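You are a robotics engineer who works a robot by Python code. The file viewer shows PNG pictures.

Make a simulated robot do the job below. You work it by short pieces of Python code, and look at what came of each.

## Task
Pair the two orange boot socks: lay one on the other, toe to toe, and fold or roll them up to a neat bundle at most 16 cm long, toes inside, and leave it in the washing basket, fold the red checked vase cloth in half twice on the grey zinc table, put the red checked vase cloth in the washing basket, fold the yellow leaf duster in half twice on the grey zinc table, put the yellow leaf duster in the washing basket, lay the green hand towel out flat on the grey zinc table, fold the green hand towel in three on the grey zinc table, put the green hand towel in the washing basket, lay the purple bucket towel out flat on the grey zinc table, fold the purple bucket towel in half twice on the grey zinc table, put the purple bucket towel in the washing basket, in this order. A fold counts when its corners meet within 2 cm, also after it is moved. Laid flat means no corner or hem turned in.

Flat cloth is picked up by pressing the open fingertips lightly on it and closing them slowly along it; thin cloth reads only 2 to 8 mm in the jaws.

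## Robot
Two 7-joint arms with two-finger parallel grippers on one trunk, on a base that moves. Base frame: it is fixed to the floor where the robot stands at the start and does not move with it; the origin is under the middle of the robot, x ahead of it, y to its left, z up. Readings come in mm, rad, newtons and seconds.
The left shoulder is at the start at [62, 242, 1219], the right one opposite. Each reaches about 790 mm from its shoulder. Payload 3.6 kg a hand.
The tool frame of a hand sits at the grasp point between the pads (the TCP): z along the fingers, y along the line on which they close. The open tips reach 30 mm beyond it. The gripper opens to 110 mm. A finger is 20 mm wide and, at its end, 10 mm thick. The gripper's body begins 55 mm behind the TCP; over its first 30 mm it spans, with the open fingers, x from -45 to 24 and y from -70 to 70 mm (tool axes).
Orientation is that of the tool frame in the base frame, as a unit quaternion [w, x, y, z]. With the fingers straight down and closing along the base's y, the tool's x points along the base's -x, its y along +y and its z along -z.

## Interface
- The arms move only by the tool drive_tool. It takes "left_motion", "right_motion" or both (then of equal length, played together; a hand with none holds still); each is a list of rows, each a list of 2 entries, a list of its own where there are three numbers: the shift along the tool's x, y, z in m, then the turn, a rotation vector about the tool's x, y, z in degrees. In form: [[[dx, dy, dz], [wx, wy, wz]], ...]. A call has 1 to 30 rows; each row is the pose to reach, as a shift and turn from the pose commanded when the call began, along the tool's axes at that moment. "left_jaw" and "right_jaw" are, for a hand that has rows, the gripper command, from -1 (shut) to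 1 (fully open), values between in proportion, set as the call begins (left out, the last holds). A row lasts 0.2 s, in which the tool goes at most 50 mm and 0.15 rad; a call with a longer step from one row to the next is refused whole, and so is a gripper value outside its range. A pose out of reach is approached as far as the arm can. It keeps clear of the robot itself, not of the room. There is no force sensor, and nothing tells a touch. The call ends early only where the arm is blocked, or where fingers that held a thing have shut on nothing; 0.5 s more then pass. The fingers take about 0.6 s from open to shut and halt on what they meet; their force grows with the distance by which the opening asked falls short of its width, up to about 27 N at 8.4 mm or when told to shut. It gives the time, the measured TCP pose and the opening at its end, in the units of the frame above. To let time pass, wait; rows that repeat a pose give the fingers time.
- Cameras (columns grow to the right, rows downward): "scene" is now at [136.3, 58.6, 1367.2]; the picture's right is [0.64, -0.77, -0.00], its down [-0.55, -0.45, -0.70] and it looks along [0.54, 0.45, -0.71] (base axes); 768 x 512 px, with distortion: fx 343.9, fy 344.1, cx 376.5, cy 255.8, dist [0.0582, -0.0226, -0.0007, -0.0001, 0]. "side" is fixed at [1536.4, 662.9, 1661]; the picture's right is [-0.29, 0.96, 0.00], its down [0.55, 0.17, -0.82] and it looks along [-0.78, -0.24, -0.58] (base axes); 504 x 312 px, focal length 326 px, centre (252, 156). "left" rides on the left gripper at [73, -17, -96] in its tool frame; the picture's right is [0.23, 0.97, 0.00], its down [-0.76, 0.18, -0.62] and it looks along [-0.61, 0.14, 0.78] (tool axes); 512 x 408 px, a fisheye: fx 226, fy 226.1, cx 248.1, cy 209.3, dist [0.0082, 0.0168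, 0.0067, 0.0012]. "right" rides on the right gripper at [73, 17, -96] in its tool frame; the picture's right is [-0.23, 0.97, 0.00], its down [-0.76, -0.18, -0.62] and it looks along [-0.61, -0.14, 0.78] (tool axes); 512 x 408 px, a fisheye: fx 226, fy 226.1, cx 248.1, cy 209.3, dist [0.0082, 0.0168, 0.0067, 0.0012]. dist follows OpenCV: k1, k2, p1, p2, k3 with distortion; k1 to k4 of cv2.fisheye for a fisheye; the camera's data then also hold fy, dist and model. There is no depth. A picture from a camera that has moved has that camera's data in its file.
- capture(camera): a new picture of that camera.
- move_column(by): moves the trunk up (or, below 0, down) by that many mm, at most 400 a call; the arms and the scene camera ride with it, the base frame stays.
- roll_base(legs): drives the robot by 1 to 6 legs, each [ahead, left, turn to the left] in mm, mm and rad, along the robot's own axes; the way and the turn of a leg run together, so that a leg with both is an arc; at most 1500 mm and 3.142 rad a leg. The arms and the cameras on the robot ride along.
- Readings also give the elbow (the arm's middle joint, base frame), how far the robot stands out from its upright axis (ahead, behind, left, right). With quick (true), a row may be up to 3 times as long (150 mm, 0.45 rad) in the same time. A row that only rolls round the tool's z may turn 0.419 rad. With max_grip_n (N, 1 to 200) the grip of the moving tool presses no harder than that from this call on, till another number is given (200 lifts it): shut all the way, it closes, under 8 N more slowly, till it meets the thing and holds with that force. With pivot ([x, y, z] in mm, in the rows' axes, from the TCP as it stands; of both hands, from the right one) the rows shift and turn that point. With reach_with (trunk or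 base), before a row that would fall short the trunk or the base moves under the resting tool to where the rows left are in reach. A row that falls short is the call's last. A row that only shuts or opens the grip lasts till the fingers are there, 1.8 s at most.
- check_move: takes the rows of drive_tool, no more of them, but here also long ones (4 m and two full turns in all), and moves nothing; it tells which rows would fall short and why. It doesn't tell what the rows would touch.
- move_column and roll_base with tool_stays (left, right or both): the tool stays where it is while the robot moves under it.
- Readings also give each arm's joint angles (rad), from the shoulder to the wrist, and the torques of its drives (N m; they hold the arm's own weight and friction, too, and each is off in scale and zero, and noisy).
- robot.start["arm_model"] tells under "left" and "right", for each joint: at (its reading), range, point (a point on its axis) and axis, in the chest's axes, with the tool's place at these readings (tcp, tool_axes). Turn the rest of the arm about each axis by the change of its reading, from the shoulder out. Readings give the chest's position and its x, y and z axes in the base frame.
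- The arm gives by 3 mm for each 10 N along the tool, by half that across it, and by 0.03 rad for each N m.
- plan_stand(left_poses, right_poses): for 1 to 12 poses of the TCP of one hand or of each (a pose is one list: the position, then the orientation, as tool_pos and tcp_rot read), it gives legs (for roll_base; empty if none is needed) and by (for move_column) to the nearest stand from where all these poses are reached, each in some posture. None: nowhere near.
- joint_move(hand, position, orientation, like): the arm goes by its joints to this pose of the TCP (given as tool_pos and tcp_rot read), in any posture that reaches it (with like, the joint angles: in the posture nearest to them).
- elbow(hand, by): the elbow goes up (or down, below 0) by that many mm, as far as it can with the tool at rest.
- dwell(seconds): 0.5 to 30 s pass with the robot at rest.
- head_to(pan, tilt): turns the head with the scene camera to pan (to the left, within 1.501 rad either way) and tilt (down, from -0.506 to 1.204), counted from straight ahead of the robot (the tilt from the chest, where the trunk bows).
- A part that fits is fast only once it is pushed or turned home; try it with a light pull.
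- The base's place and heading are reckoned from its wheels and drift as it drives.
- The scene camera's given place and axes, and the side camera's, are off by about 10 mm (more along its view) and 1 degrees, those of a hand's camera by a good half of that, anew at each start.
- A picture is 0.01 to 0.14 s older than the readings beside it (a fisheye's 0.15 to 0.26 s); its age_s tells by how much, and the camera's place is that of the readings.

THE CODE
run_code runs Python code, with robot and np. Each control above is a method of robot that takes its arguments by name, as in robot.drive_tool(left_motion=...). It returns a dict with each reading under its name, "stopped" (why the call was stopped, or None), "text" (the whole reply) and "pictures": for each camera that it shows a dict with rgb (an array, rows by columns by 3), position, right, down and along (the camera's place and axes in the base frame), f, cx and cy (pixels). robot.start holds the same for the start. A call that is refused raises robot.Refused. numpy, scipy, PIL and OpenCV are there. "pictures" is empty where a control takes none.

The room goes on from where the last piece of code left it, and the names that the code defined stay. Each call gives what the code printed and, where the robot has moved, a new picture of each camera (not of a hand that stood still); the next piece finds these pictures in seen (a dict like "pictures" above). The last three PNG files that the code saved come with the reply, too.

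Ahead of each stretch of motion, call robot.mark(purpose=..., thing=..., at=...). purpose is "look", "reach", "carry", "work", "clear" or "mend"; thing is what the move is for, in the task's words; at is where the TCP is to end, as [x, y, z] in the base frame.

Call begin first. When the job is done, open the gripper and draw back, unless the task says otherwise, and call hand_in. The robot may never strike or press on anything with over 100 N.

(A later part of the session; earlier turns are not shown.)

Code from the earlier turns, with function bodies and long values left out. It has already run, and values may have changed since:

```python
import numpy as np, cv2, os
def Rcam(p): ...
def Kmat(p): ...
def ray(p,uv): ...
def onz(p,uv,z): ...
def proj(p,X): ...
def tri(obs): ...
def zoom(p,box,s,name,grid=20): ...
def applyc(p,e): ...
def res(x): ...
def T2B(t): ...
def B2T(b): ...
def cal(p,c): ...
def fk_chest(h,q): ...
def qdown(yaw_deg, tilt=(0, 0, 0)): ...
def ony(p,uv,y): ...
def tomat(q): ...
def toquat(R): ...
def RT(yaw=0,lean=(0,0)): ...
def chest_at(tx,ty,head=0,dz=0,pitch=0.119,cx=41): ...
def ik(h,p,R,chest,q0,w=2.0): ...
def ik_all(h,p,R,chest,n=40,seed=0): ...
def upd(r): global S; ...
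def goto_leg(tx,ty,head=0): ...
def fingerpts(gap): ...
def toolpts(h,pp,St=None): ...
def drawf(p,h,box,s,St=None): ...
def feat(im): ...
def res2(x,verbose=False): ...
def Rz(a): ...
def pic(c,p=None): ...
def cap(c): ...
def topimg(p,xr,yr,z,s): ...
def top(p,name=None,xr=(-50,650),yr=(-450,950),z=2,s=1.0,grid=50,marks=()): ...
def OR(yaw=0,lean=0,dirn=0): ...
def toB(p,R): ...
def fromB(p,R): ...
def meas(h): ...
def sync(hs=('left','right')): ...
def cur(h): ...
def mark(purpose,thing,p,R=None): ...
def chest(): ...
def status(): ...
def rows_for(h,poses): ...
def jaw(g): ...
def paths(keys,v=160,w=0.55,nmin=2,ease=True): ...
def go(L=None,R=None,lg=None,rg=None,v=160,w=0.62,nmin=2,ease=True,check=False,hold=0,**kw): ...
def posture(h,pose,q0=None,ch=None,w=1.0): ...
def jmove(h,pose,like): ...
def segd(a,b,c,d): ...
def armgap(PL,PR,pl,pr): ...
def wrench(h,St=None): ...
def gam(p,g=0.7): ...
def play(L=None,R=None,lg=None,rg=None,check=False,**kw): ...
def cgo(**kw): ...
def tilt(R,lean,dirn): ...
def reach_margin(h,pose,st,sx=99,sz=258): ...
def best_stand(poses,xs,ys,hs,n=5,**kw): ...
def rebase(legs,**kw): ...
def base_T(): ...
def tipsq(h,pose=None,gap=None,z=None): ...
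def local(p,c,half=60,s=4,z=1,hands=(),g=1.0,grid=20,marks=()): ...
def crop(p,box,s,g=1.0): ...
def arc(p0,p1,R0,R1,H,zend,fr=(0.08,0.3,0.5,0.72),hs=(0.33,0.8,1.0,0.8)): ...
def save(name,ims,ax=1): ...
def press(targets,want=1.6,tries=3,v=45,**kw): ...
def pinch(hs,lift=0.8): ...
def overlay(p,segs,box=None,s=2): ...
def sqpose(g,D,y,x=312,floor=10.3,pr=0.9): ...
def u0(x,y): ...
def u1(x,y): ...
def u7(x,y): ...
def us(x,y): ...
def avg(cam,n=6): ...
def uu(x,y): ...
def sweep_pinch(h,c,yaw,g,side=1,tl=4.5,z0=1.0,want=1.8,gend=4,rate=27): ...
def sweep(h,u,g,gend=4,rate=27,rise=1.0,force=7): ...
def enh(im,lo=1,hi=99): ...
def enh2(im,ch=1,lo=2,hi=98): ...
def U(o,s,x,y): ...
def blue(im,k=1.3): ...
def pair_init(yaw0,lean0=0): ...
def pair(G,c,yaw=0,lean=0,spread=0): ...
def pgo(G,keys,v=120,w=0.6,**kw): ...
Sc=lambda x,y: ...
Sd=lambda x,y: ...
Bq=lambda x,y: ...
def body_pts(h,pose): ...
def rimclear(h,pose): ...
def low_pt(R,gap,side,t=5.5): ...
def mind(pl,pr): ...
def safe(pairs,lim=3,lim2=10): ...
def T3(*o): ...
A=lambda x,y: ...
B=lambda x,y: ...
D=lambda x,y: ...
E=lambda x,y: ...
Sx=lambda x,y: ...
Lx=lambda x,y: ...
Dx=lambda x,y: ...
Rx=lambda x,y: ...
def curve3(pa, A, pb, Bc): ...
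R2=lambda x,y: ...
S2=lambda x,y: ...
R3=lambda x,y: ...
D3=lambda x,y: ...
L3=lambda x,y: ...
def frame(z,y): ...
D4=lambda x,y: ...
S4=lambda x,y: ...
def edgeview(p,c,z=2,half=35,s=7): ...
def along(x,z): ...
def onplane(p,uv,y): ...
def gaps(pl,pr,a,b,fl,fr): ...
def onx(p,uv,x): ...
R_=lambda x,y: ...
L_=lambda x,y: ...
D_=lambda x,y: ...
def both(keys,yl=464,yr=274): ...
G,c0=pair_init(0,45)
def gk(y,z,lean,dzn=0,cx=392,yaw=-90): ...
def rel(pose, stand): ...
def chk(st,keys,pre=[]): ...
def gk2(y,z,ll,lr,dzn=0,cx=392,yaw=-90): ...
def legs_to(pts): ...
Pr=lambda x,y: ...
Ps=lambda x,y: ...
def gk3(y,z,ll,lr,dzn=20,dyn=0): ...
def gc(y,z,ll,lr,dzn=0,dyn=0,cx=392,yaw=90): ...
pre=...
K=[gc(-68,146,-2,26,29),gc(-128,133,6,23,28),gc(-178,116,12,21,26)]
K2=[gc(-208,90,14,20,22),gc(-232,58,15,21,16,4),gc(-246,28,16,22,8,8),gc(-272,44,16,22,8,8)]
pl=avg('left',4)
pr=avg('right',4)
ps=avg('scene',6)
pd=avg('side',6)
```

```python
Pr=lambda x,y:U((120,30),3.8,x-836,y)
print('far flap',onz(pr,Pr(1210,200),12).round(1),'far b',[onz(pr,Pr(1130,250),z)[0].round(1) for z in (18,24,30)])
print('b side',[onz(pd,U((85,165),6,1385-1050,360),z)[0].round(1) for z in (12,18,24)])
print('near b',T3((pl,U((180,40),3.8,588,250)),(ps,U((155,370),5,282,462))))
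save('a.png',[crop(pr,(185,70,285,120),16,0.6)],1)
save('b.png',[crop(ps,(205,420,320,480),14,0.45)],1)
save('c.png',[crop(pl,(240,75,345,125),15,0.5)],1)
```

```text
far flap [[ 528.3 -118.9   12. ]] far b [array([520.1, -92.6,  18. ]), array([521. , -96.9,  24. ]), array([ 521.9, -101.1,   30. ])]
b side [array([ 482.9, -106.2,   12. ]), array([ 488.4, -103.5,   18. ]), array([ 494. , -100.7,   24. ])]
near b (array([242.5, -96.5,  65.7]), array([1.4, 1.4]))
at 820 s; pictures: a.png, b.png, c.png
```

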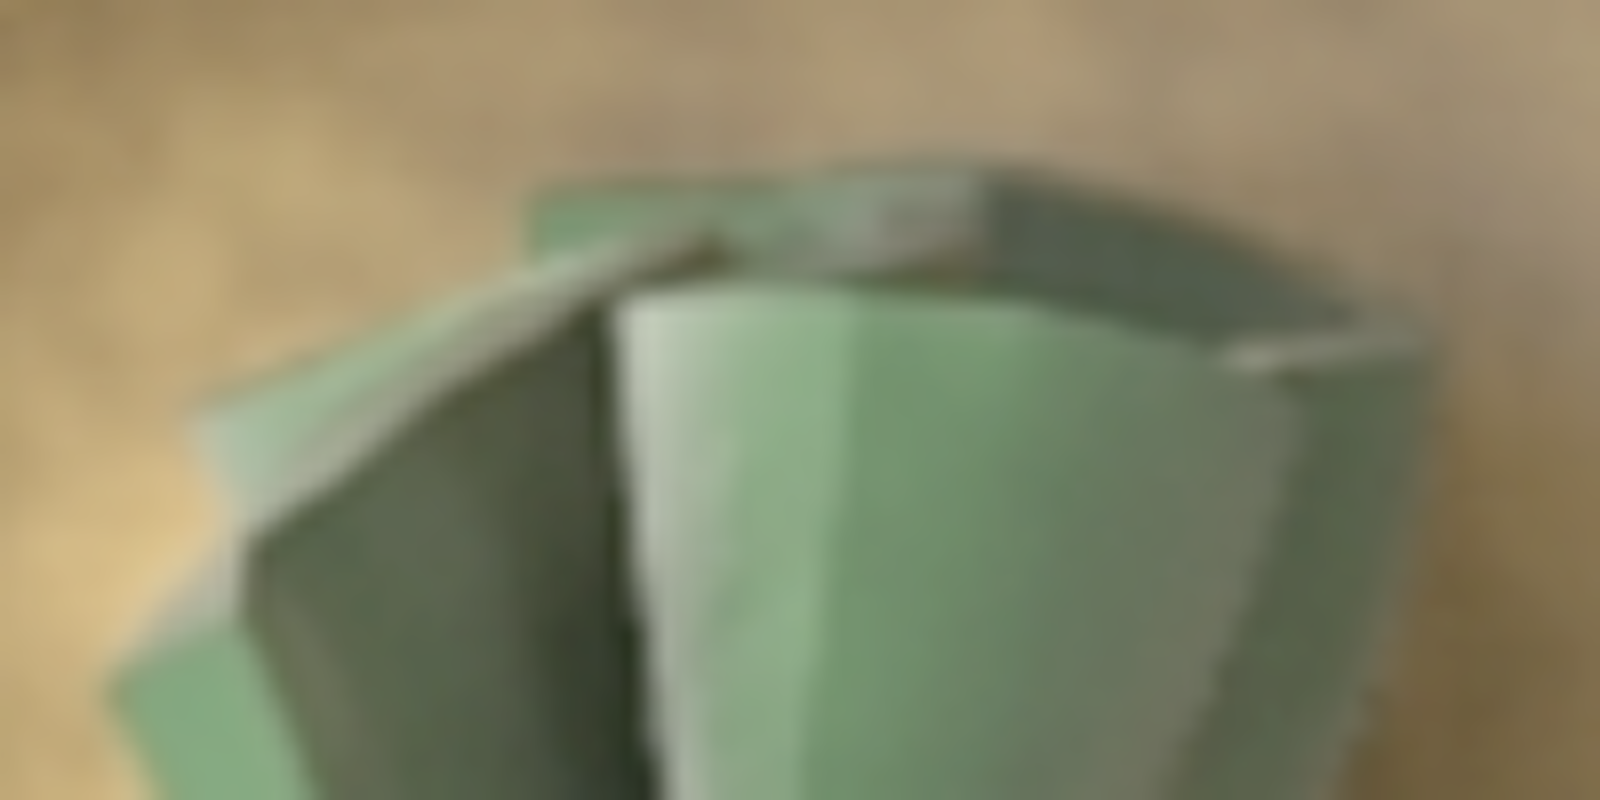

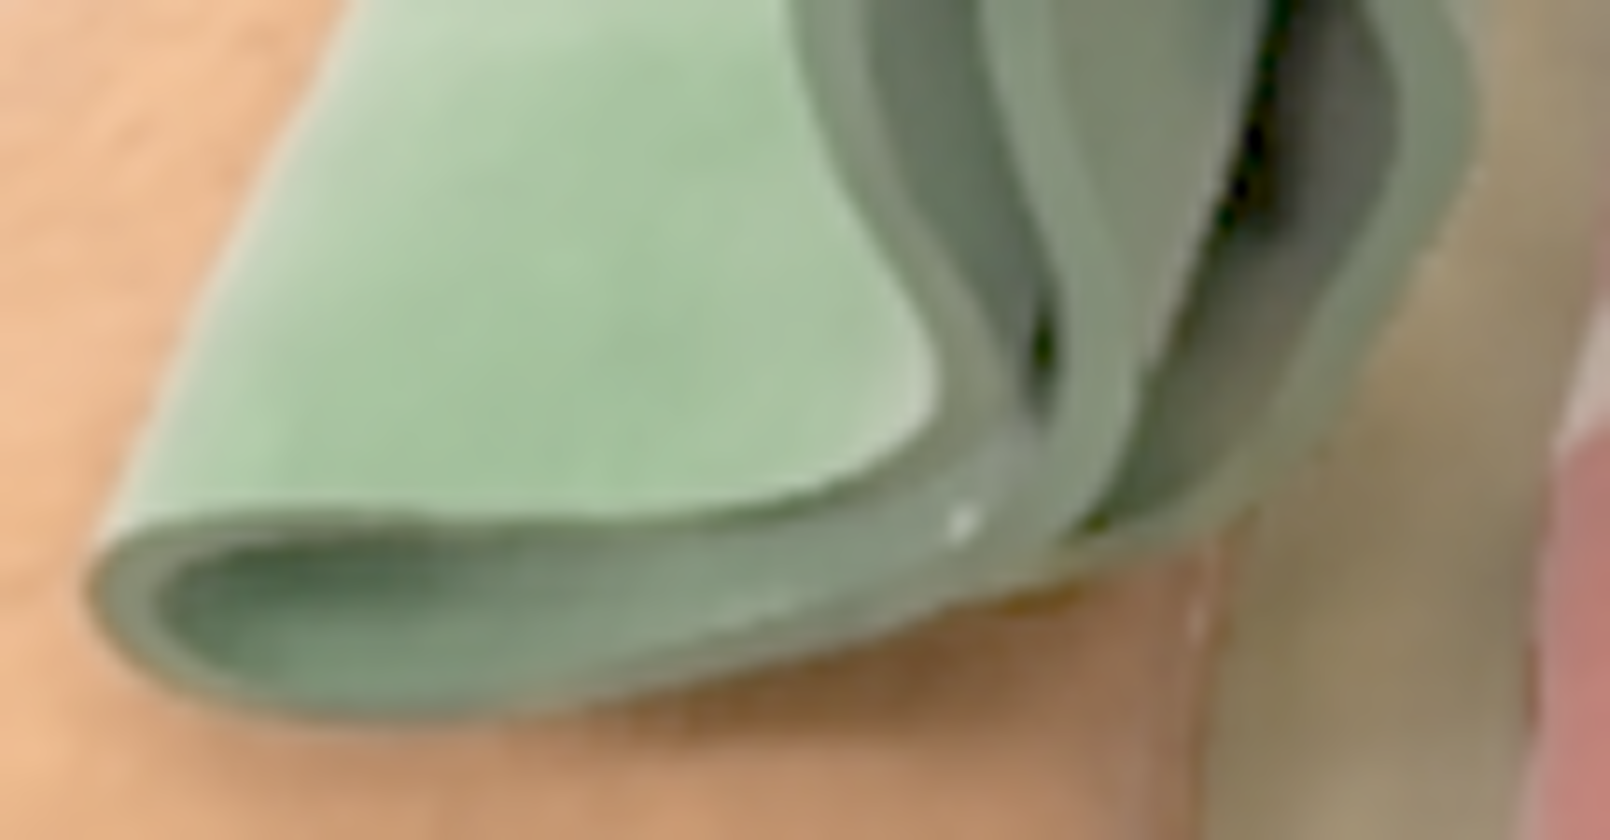

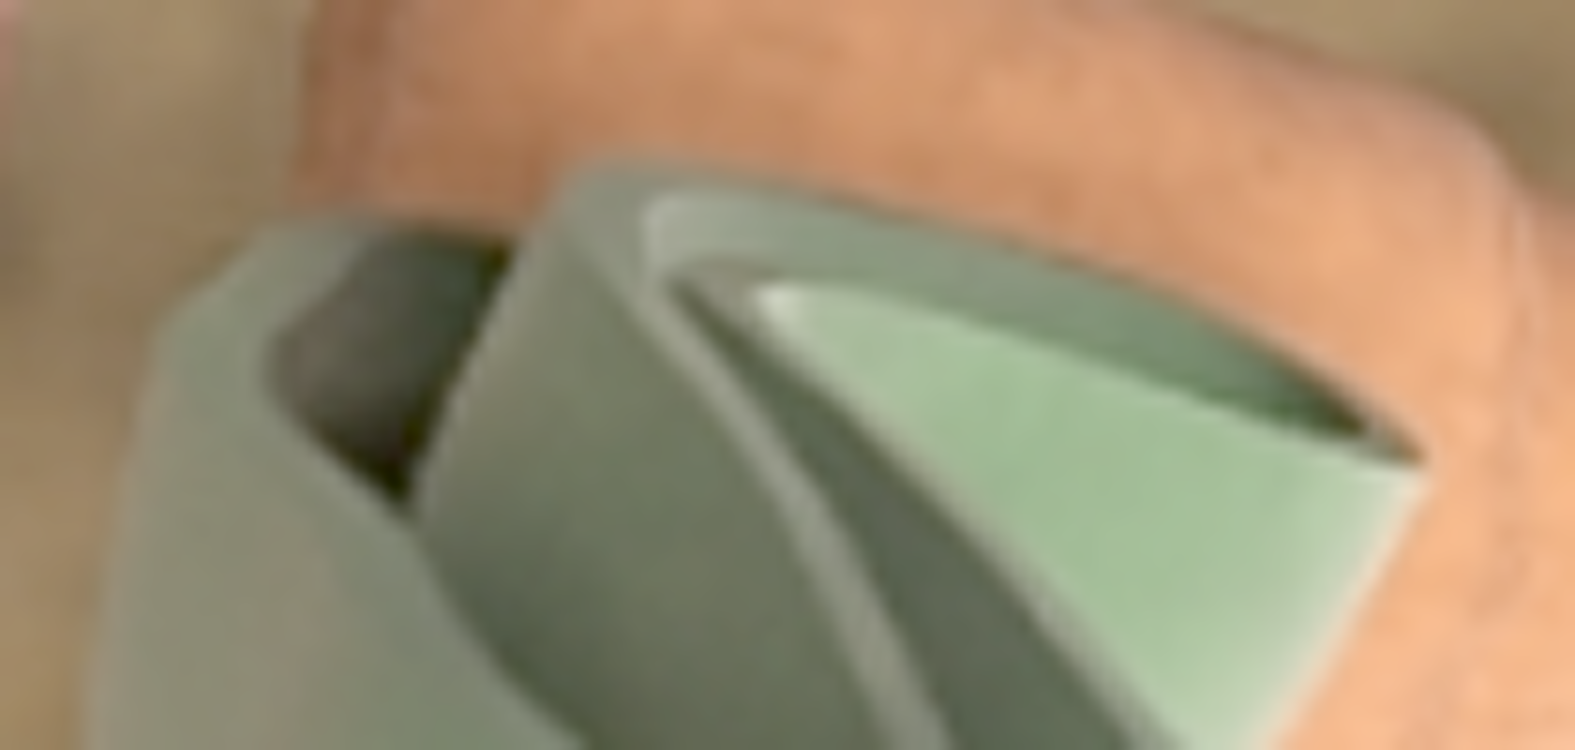

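```python
K=[gc(-190,92,13,21,20),gc(-216,58,15,22,14,4),gc(-234,28,16,22,7,8)]
print(safe(K))
cgo(L=[p[0] for p in K],R=[p[1] for p in K],v=80)
status()
pl=avg('left',4);pr=avg('right',4); ps=avg('scene',6); pd=avg('side',6)
save('a.png',[crop(pl,(180,60,460,250),3,0.7),crop(pr,(70,50,350,240),3,0.7)],1)
save('b.png',[crop(ps,(175,380,405,505),4.4,0.6),top(pr,xr=(440,580),yr=(-300,-60),z=14,s=2.8,grid=20)],1)
```

```text
[(None, 180), (117, 210)] [(None, 148), (88, 181)] 100
[(None, 138), (75, 168)] [(None, 113), (52, 145)] 100
[(None, 99), (37, 130)] [(None, 83), (22, 115)] 100
True
left tip [ 296.5 -226.4   35.8] err [-0.5 -0.4  0.8] rot [ 0.  -0.1  0.2] gap 7.3 q [ 2.3  -0.05 -2.07  1.86  2.45 -1.49  2.06] tau [11.3  2.9  2.8 -2.2  0.4 -0.1  0.1] el [284. -41. 399.]
right tip [ 485.4 -234.3   29.3] err [-1.6 -0.3  1.3] rot [ 0.2  0.4 -0.2] gap 8.6 q [ 1.28  0.13 -0.81  1.34  1.85 -2.13 -1.48] tau [16.3 -1.7  5.   2.8 -0.4  0.1  0. ] el [ 291. -503.  126.]
at 826 s; pictures: scene, right, left, side, a.png, b.png
```

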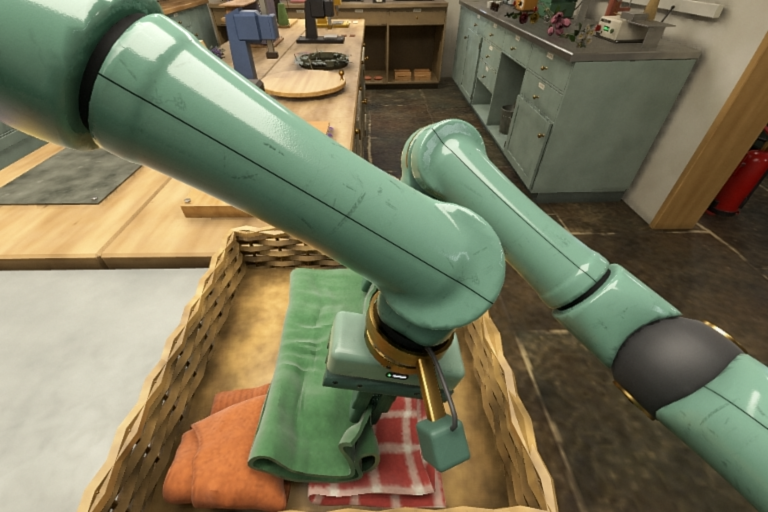

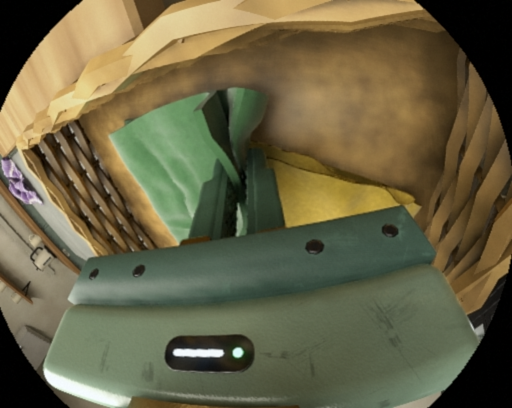

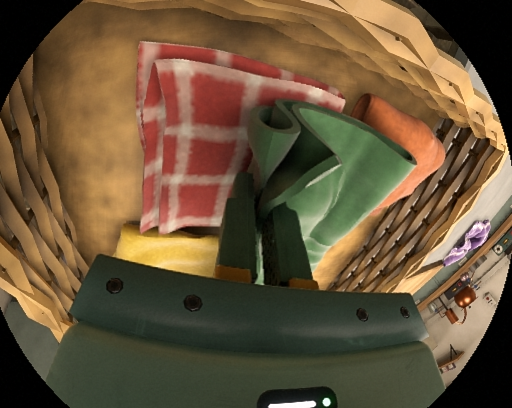

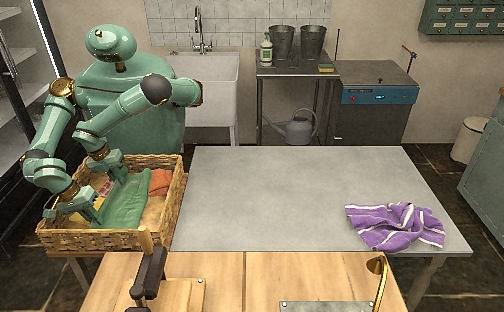

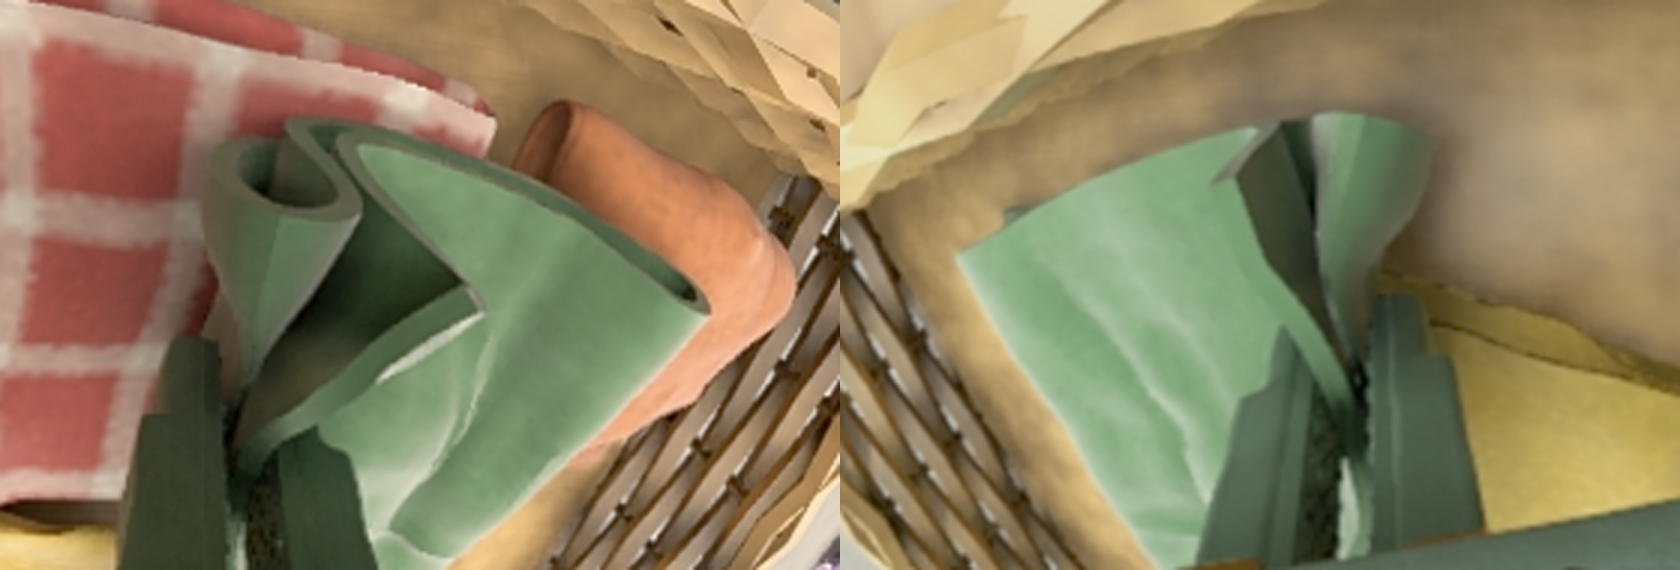

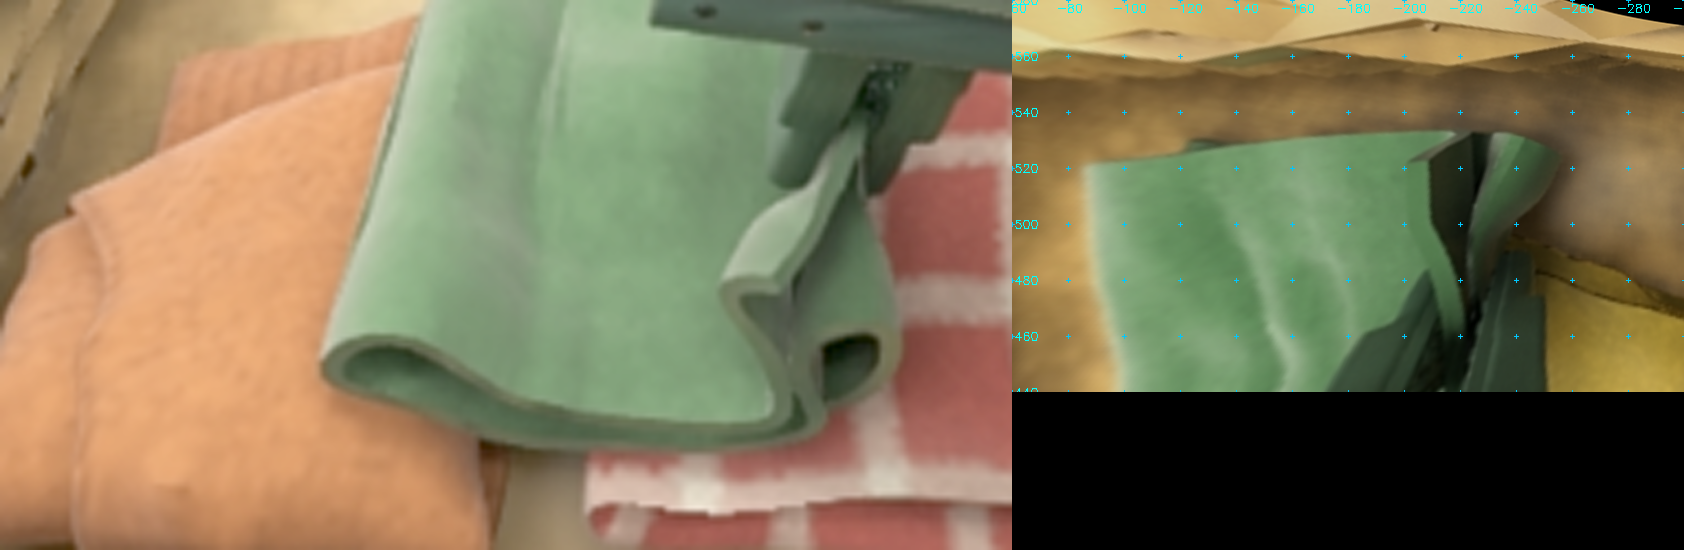

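```python
save('a.png',[top(pl,xr=(200,380),yr=(-330,-140),z=14,s=4.4,grid=20),top(ps,xr=(200,380),yr=(-330,-140),z=14,s=4.4,grid=20)],1)
save('b.png',[crop(pl,(125,30,225,130),8,0.8),crop(ps,(385,440,460,512),11,0.8)],1)
```

```text
at 826 s; pictures: a.png, b.png
```

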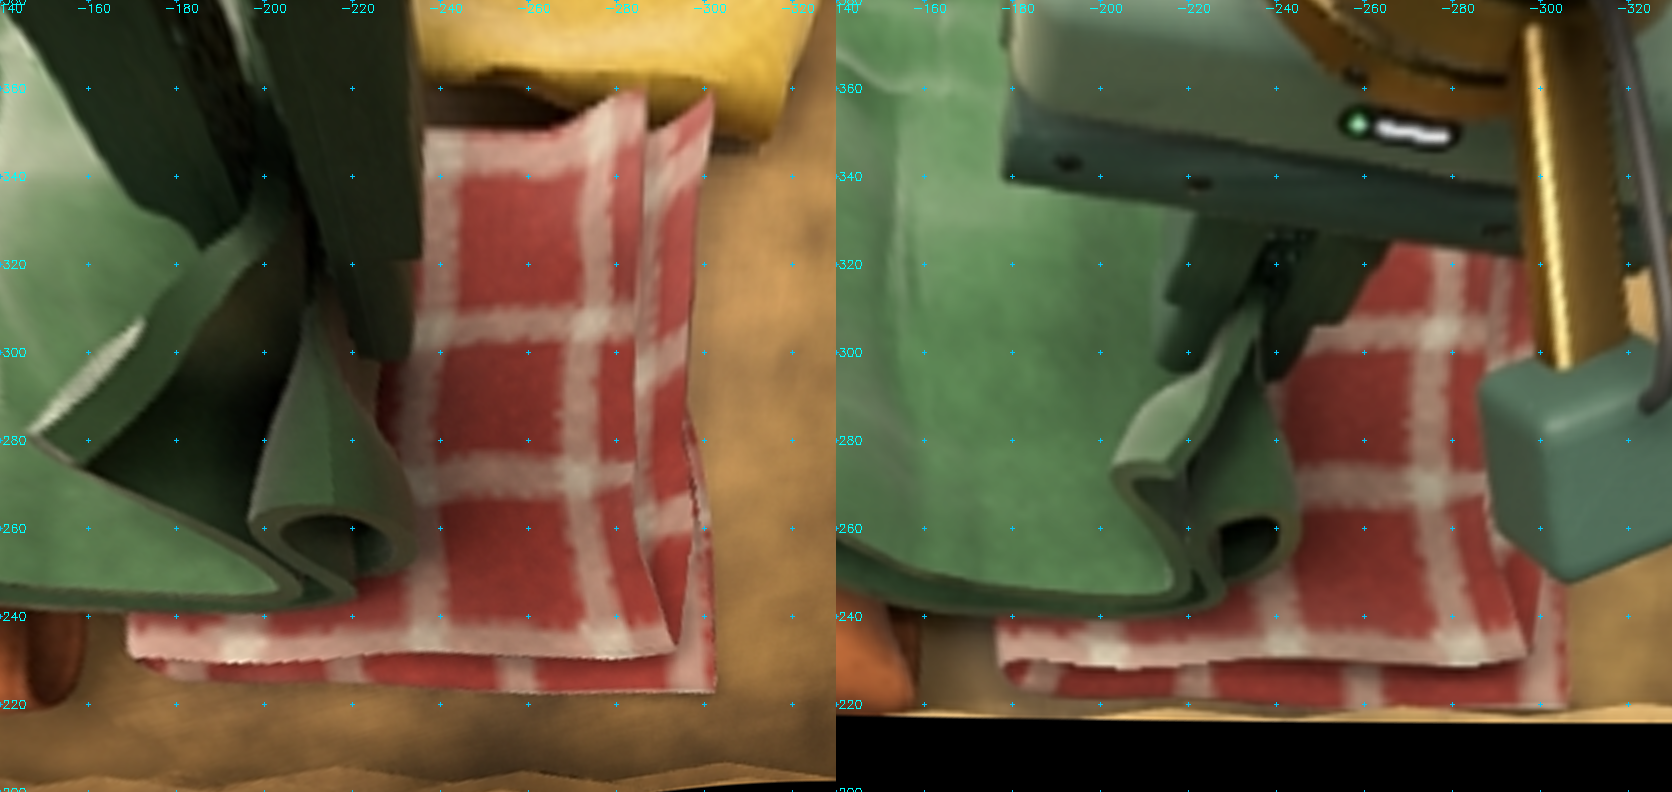

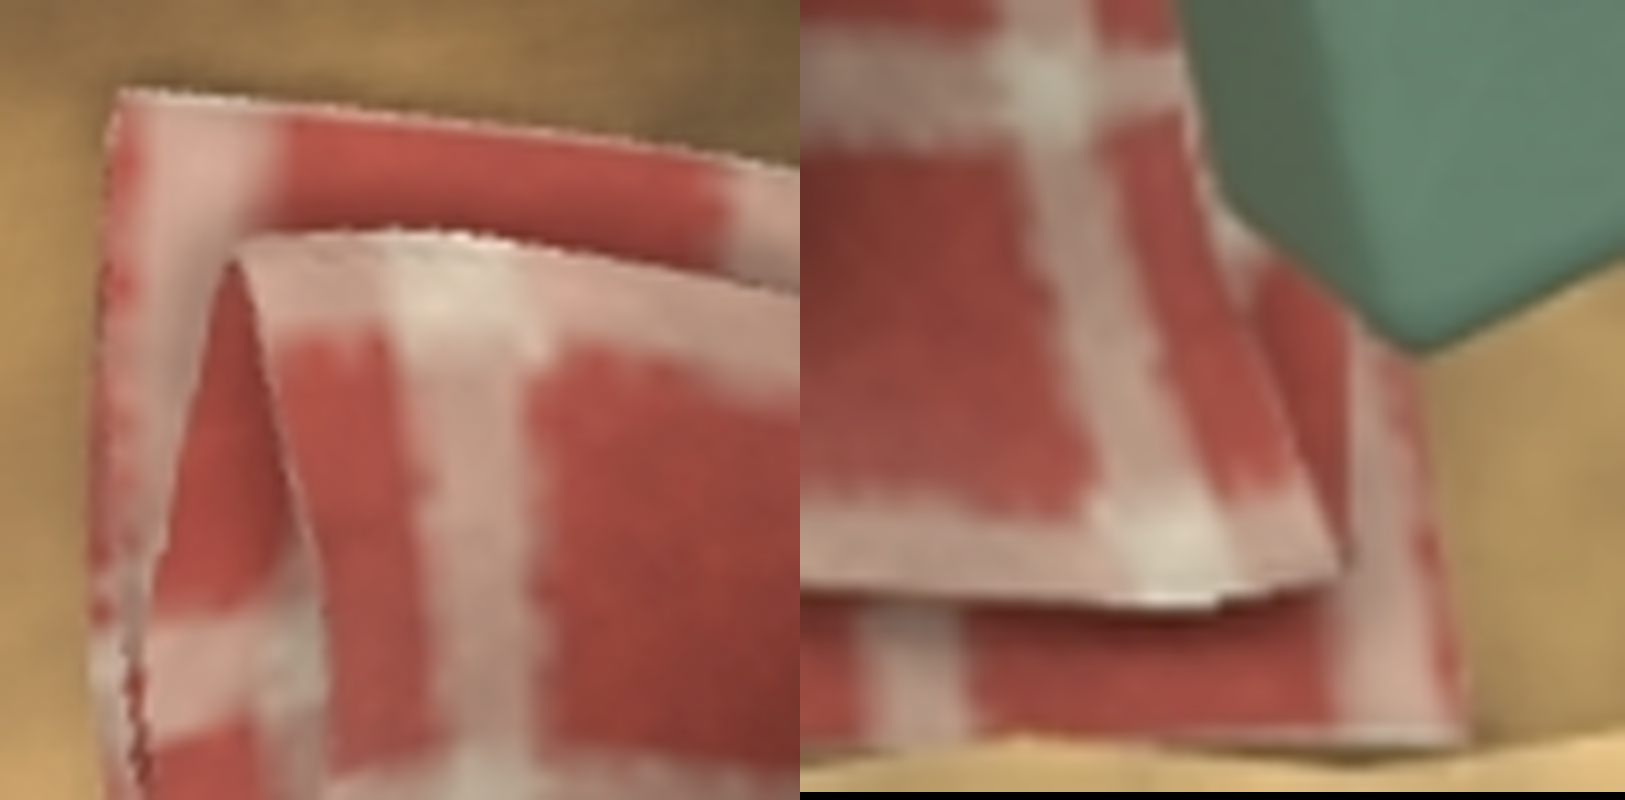

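```python
Lk=lambda y,z,l:pair(G,(392,y,z),90,l,0)[0]
rel1=[Lk(-233,36,24)]
out=[Lk(-252,37,22),Lk(-268,44,18),Lk(-262,95,10)]
RP=OR(-90,10,0)
over=[(np.array([330,-200,135.]),OR(-25,5,0)),(np.array([440,-120,115.]),OR(-70,8,0)),(np.array([532,-128,48.]),RP)]
print(go(L=rel1+out+over,check=True))
print(safe([(p,cur('right')) for p in rel1+out+over]+[((np.array([532,-130,13.]),RP),cur('right'))]))
```

```text
every row is in reach
[(None, 88), (28, 121)] [(None, 83), (22, 115)] 100
[(41, 92), (31, 124)] [(None, 83), (22, 115)] 100
[(26, 105), (44, 137)] [(None, 83), (22, 115)] 100
[(None, 168), (104, 197)] [(None, 83), (22, 115)] 101
[(None, 215), (164, 235)] [(None, 83), (22, 115)] 90
[(None, 190), (123, 214)] [(None, 83), (22, 115)] 62
[(45, 121), (57, 150)] [(None, 83), (22, 115)] 34
[(10, 86), (22, 115)] [(None, 83), (22, 115)] 32
True
at 826 s; pictures: scene, side
```

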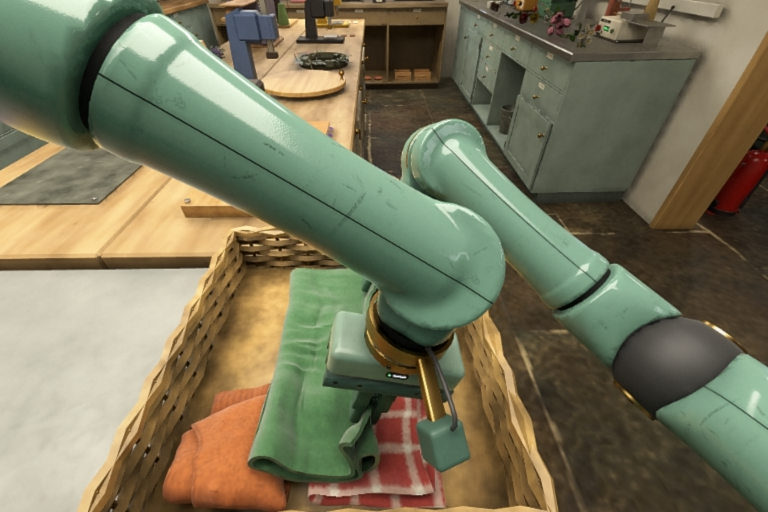

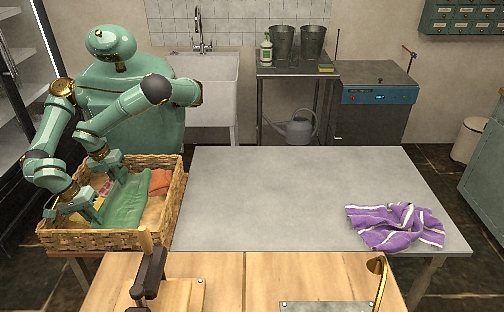

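```python
status()
for n in ['rel1','out','over']:
    v=globals().get(n)
    print(n, [ (np.round(p[0],1).tolist(), np.round(p[1][:,2],2).tolist()) for p in v] if isinstance(v,list) else v)
```

```text
left tip [ 296.5 -226.4   35.8] err [-0.5 -0.4  0.8] rot [ 0.  -0.1  0.2] gap 7.3 q [ 2.3  -0.05 -2.07  1.86  2.45 -1.49  2.06] tau [11.3  2.9  2.8 -2.2  0.4 -0.1  0.1] el [284. -41. 399.]
right tip [ 485.4 -234.3   29.3] err [-1.6 -0.3  1.3] rot [ 0.2  0.4 -0.2] gap 8.6 q [ 1.28  0.13 -0.81  1.34  1.85 -2.13 -1.48] tau [16.3 -1.7  5.   2.8 -0.4  0.1  0. ] el [ 291. -503.  126.]
rel1 [([297.0, -233.0, 36.0], [0.0, 0.41, -0.91])]
out [([297.0, -252.0, 37.0], [0.0, 0.37, -0.93]), ([297.0, -268.0, 44.0], [0.0, 0.31, -0.95]), ([297.0, -262.0, 95.0], [0.0, 0.17, -0.98])]
over [([330.0, -200.0, 135.0], [0.09, -0.0, -1.0]), ([440.0, -120.0, 115.0], [0.14, -0.0, -0.99]), ([532.0, -128.0, 48.0], [0.17, -0.0, -0.98])]
at 826 s; pictures: none, as the robot has not moved
```

```python
ps={c:avg(c,4) for c in ['scene','side','left','right']}
save('a.png',[ps['scene']['rgb']])
save('b.png',[ps['left']['rgb'],ps['right']['rgb']])
im=top(ps['scene'],xr=(190,600),yr=(-380,0),z=25,s=2.5,grid=20)
print(type(im))
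save('c.png',[im])
import inspect
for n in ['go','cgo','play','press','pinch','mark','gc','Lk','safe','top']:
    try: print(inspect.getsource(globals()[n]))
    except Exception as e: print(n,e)
```

```text
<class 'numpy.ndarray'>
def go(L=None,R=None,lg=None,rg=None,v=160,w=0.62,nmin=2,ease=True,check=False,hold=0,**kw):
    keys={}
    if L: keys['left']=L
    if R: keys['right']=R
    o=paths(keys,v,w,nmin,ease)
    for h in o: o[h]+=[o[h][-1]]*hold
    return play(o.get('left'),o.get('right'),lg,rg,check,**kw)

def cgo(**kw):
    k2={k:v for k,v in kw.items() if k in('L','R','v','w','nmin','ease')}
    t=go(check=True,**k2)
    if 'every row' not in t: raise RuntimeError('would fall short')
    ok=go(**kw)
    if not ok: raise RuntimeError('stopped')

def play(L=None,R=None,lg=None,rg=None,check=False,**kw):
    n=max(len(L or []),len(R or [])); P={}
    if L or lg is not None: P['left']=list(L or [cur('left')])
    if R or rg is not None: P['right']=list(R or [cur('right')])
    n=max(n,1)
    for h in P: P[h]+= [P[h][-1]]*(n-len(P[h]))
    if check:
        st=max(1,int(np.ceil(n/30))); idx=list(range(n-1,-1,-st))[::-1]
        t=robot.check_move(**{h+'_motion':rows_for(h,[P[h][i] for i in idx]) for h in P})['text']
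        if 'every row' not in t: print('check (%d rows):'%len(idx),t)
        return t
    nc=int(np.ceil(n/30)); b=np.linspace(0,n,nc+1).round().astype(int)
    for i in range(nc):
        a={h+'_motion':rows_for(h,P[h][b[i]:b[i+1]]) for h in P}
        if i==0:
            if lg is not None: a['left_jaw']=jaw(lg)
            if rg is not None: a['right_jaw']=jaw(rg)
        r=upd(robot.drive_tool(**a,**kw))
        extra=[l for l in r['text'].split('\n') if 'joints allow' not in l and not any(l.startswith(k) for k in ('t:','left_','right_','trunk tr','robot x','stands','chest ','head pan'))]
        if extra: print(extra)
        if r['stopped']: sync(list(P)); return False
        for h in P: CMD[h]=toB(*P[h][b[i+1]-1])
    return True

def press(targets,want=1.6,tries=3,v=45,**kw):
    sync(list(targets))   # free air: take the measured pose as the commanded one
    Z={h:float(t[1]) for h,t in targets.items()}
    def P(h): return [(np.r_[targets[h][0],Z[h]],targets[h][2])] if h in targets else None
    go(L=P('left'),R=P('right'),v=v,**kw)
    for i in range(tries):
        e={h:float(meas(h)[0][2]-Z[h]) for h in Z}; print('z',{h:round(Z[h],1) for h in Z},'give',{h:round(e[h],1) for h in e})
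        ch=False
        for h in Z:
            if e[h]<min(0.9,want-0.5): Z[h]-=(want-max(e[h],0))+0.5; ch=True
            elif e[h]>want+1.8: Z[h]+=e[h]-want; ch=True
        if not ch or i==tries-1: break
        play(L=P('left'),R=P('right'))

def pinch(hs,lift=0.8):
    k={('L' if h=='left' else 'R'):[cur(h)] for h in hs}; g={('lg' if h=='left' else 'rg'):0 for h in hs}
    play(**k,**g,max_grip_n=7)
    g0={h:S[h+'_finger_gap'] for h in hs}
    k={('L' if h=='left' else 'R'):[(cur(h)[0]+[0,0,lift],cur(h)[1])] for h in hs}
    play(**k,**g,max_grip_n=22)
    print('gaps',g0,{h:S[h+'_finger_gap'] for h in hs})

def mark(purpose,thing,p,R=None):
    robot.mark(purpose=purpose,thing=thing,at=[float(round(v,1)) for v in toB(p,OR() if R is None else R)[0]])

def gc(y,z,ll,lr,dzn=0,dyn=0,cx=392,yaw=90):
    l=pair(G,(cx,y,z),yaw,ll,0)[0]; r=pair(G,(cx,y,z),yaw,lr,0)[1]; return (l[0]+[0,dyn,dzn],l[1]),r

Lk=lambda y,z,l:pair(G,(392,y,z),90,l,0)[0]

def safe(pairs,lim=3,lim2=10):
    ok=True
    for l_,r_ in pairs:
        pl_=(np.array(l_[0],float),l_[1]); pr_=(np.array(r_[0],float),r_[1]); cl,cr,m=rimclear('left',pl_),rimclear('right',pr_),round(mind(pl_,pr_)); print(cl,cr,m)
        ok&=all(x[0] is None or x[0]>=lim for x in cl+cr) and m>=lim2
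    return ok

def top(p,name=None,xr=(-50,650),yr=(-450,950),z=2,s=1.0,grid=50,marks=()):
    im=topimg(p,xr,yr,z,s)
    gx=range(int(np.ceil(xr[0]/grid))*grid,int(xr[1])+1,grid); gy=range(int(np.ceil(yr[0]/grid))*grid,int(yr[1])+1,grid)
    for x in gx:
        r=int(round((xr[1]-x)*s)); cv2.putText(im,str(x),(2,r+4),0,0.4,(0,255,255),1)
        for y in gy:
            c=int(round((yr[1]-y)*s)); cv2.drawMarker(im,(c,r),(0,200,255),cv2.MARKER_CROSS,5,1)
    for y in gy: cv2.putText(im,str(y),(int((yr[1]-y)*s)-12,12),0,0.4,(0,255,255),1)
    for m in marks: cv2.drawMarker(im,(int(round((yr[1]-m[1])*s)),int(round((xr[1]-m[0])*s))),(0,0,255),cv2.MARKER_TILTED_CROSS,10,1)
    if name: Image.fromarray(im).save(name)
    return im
at 826 s; pictures: a.png, b.png, c.png
```

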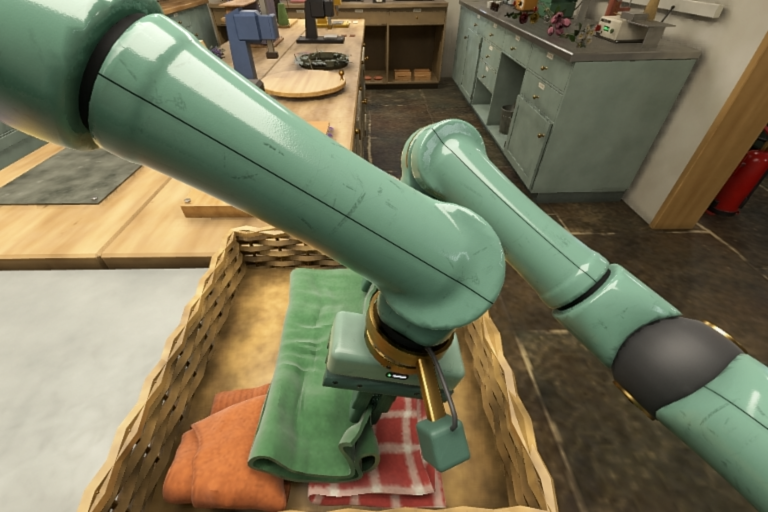

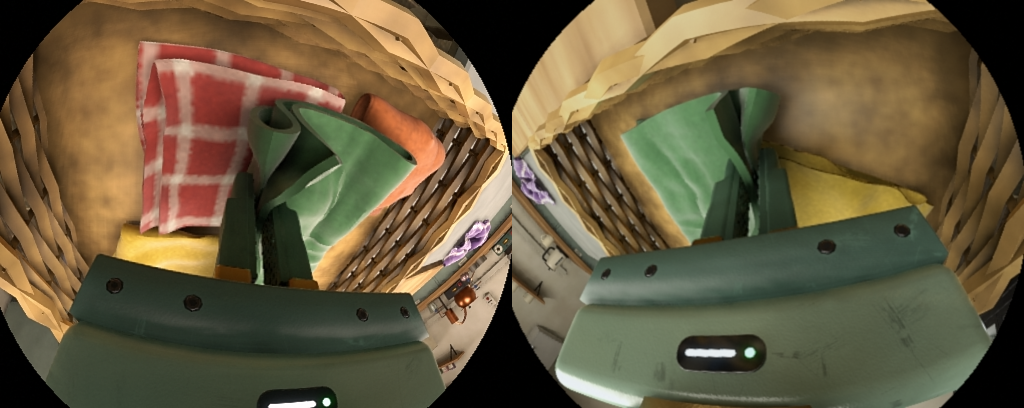

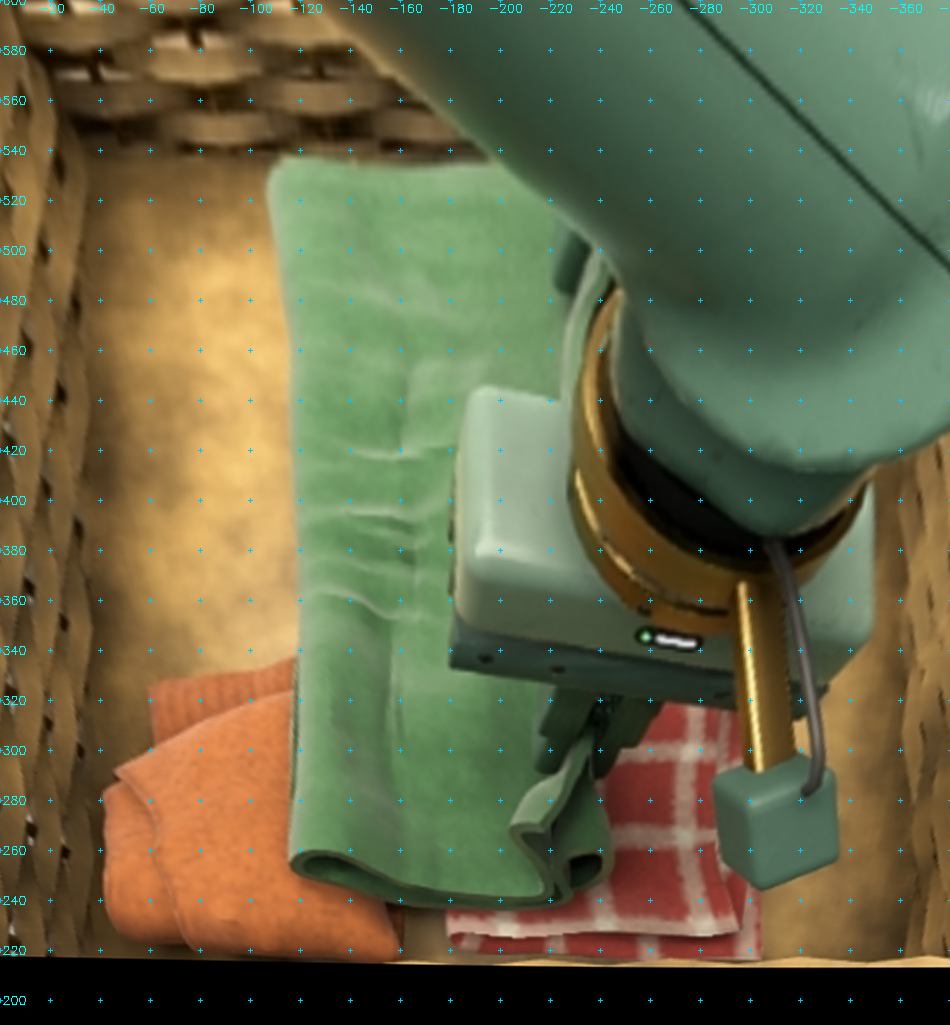

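```python
mark('clear','green hand towel',out[-1][0],out[-1][1])
cgo(L=rel1,v=40)
play(L=[cur('left')],lg=24)
cgo(L=out,v=70)
status()
ps={c:avg(c,4) for c in ['scene','side','left','right']}
save('a.png',[crop(ps['scene'],(140,200,580,512),3)])
save('b.png',[ps['left']['rgb'],ps['right']['rgb']])
```

```text
left tip [ 296.6 -262.4   95.8] err [-0.4 -0.4  0.8] rot [ 0.2 -0.1  0.1] gap 24.4 q [ 2.31  0.   -1.88  1.79  2.55 -1.64  2.1 ] tau [11.3  3.   3.8 -3.8  0.1 -0.1  0.1] el [281. -29. 408.]
right tip [ 485.9 -234.5   29.1] err [-1.1 -0.5  1.1] rot [ 0.2  0.3 -0.2] gap 8.6 q [ 1.28  0.13 -0.81  1.34  1.85 -2.13 -1.48] tau [15.7 -2.   5.3  3.4 -0.2  0.2 -0. ] el [ 291. -502.  126.]
at 830 s; pictures: scene, left, side, a.png, b.png
```

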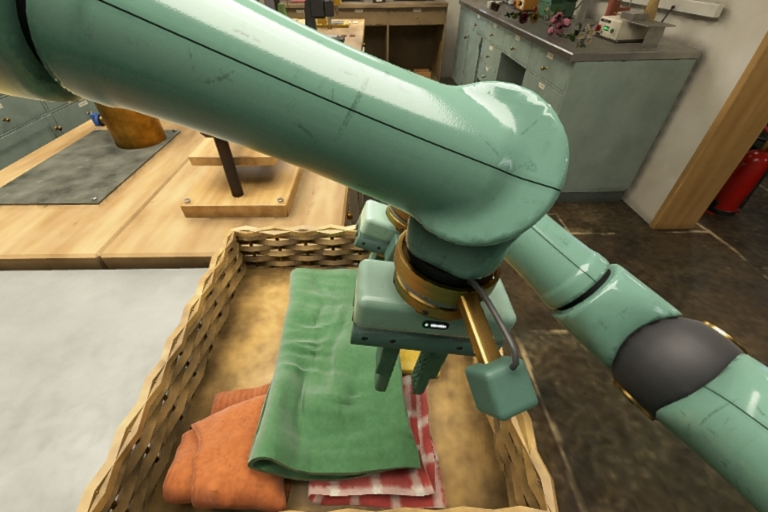

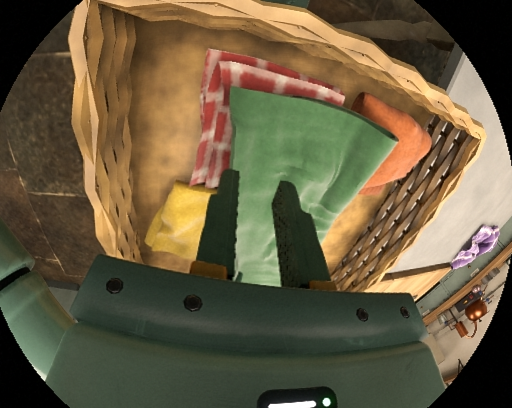

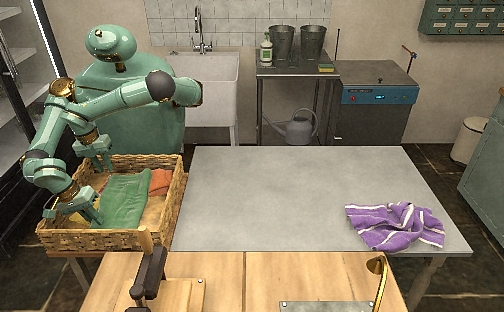

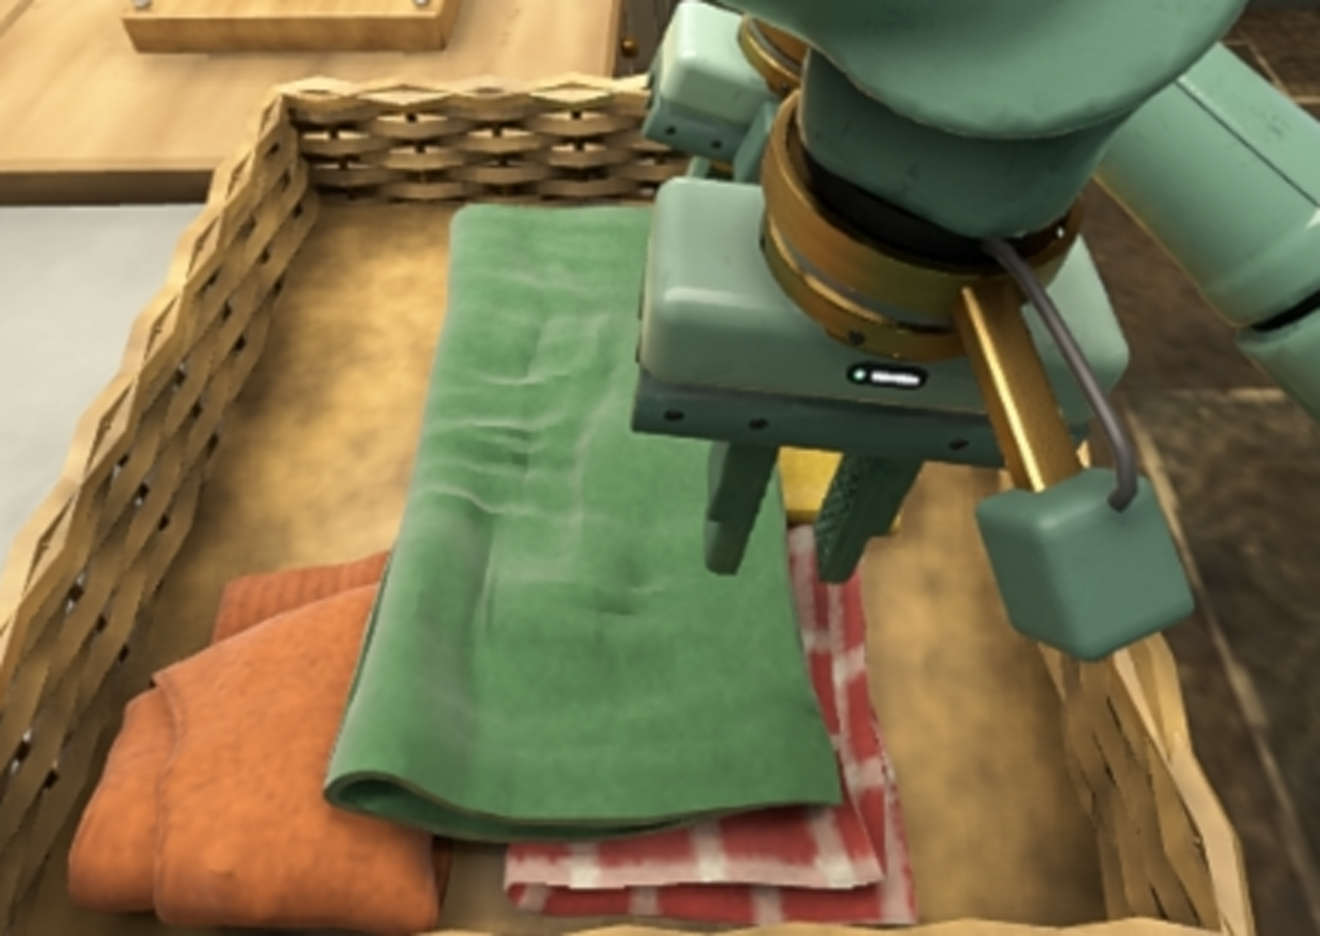

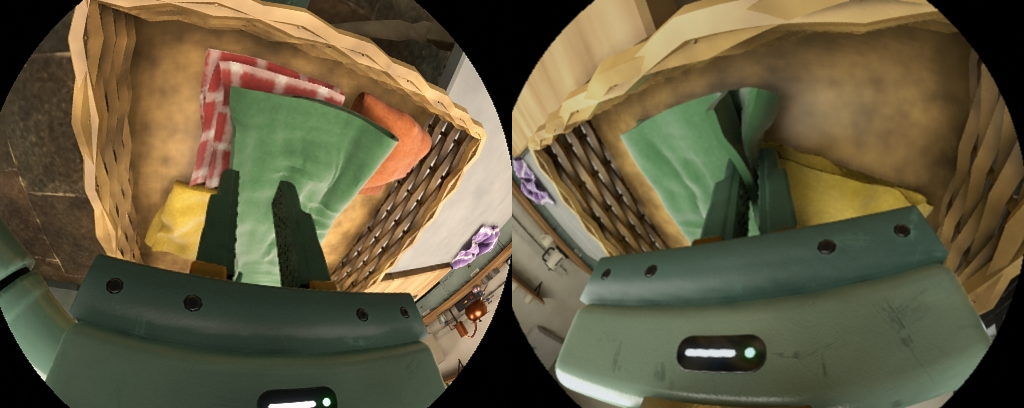

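```python
save('a.png',[crop(ps['left'],(180,40,440,200),6)])
save('b.png',[crop(ps['scene'],(230,400,460,512),7,1.2)])
save('c.png',[crop(ps['side'],(50,150,190,250),10,1.2)])
```

```text
at 830 s; pictures: a.png, b.png, c.png
```

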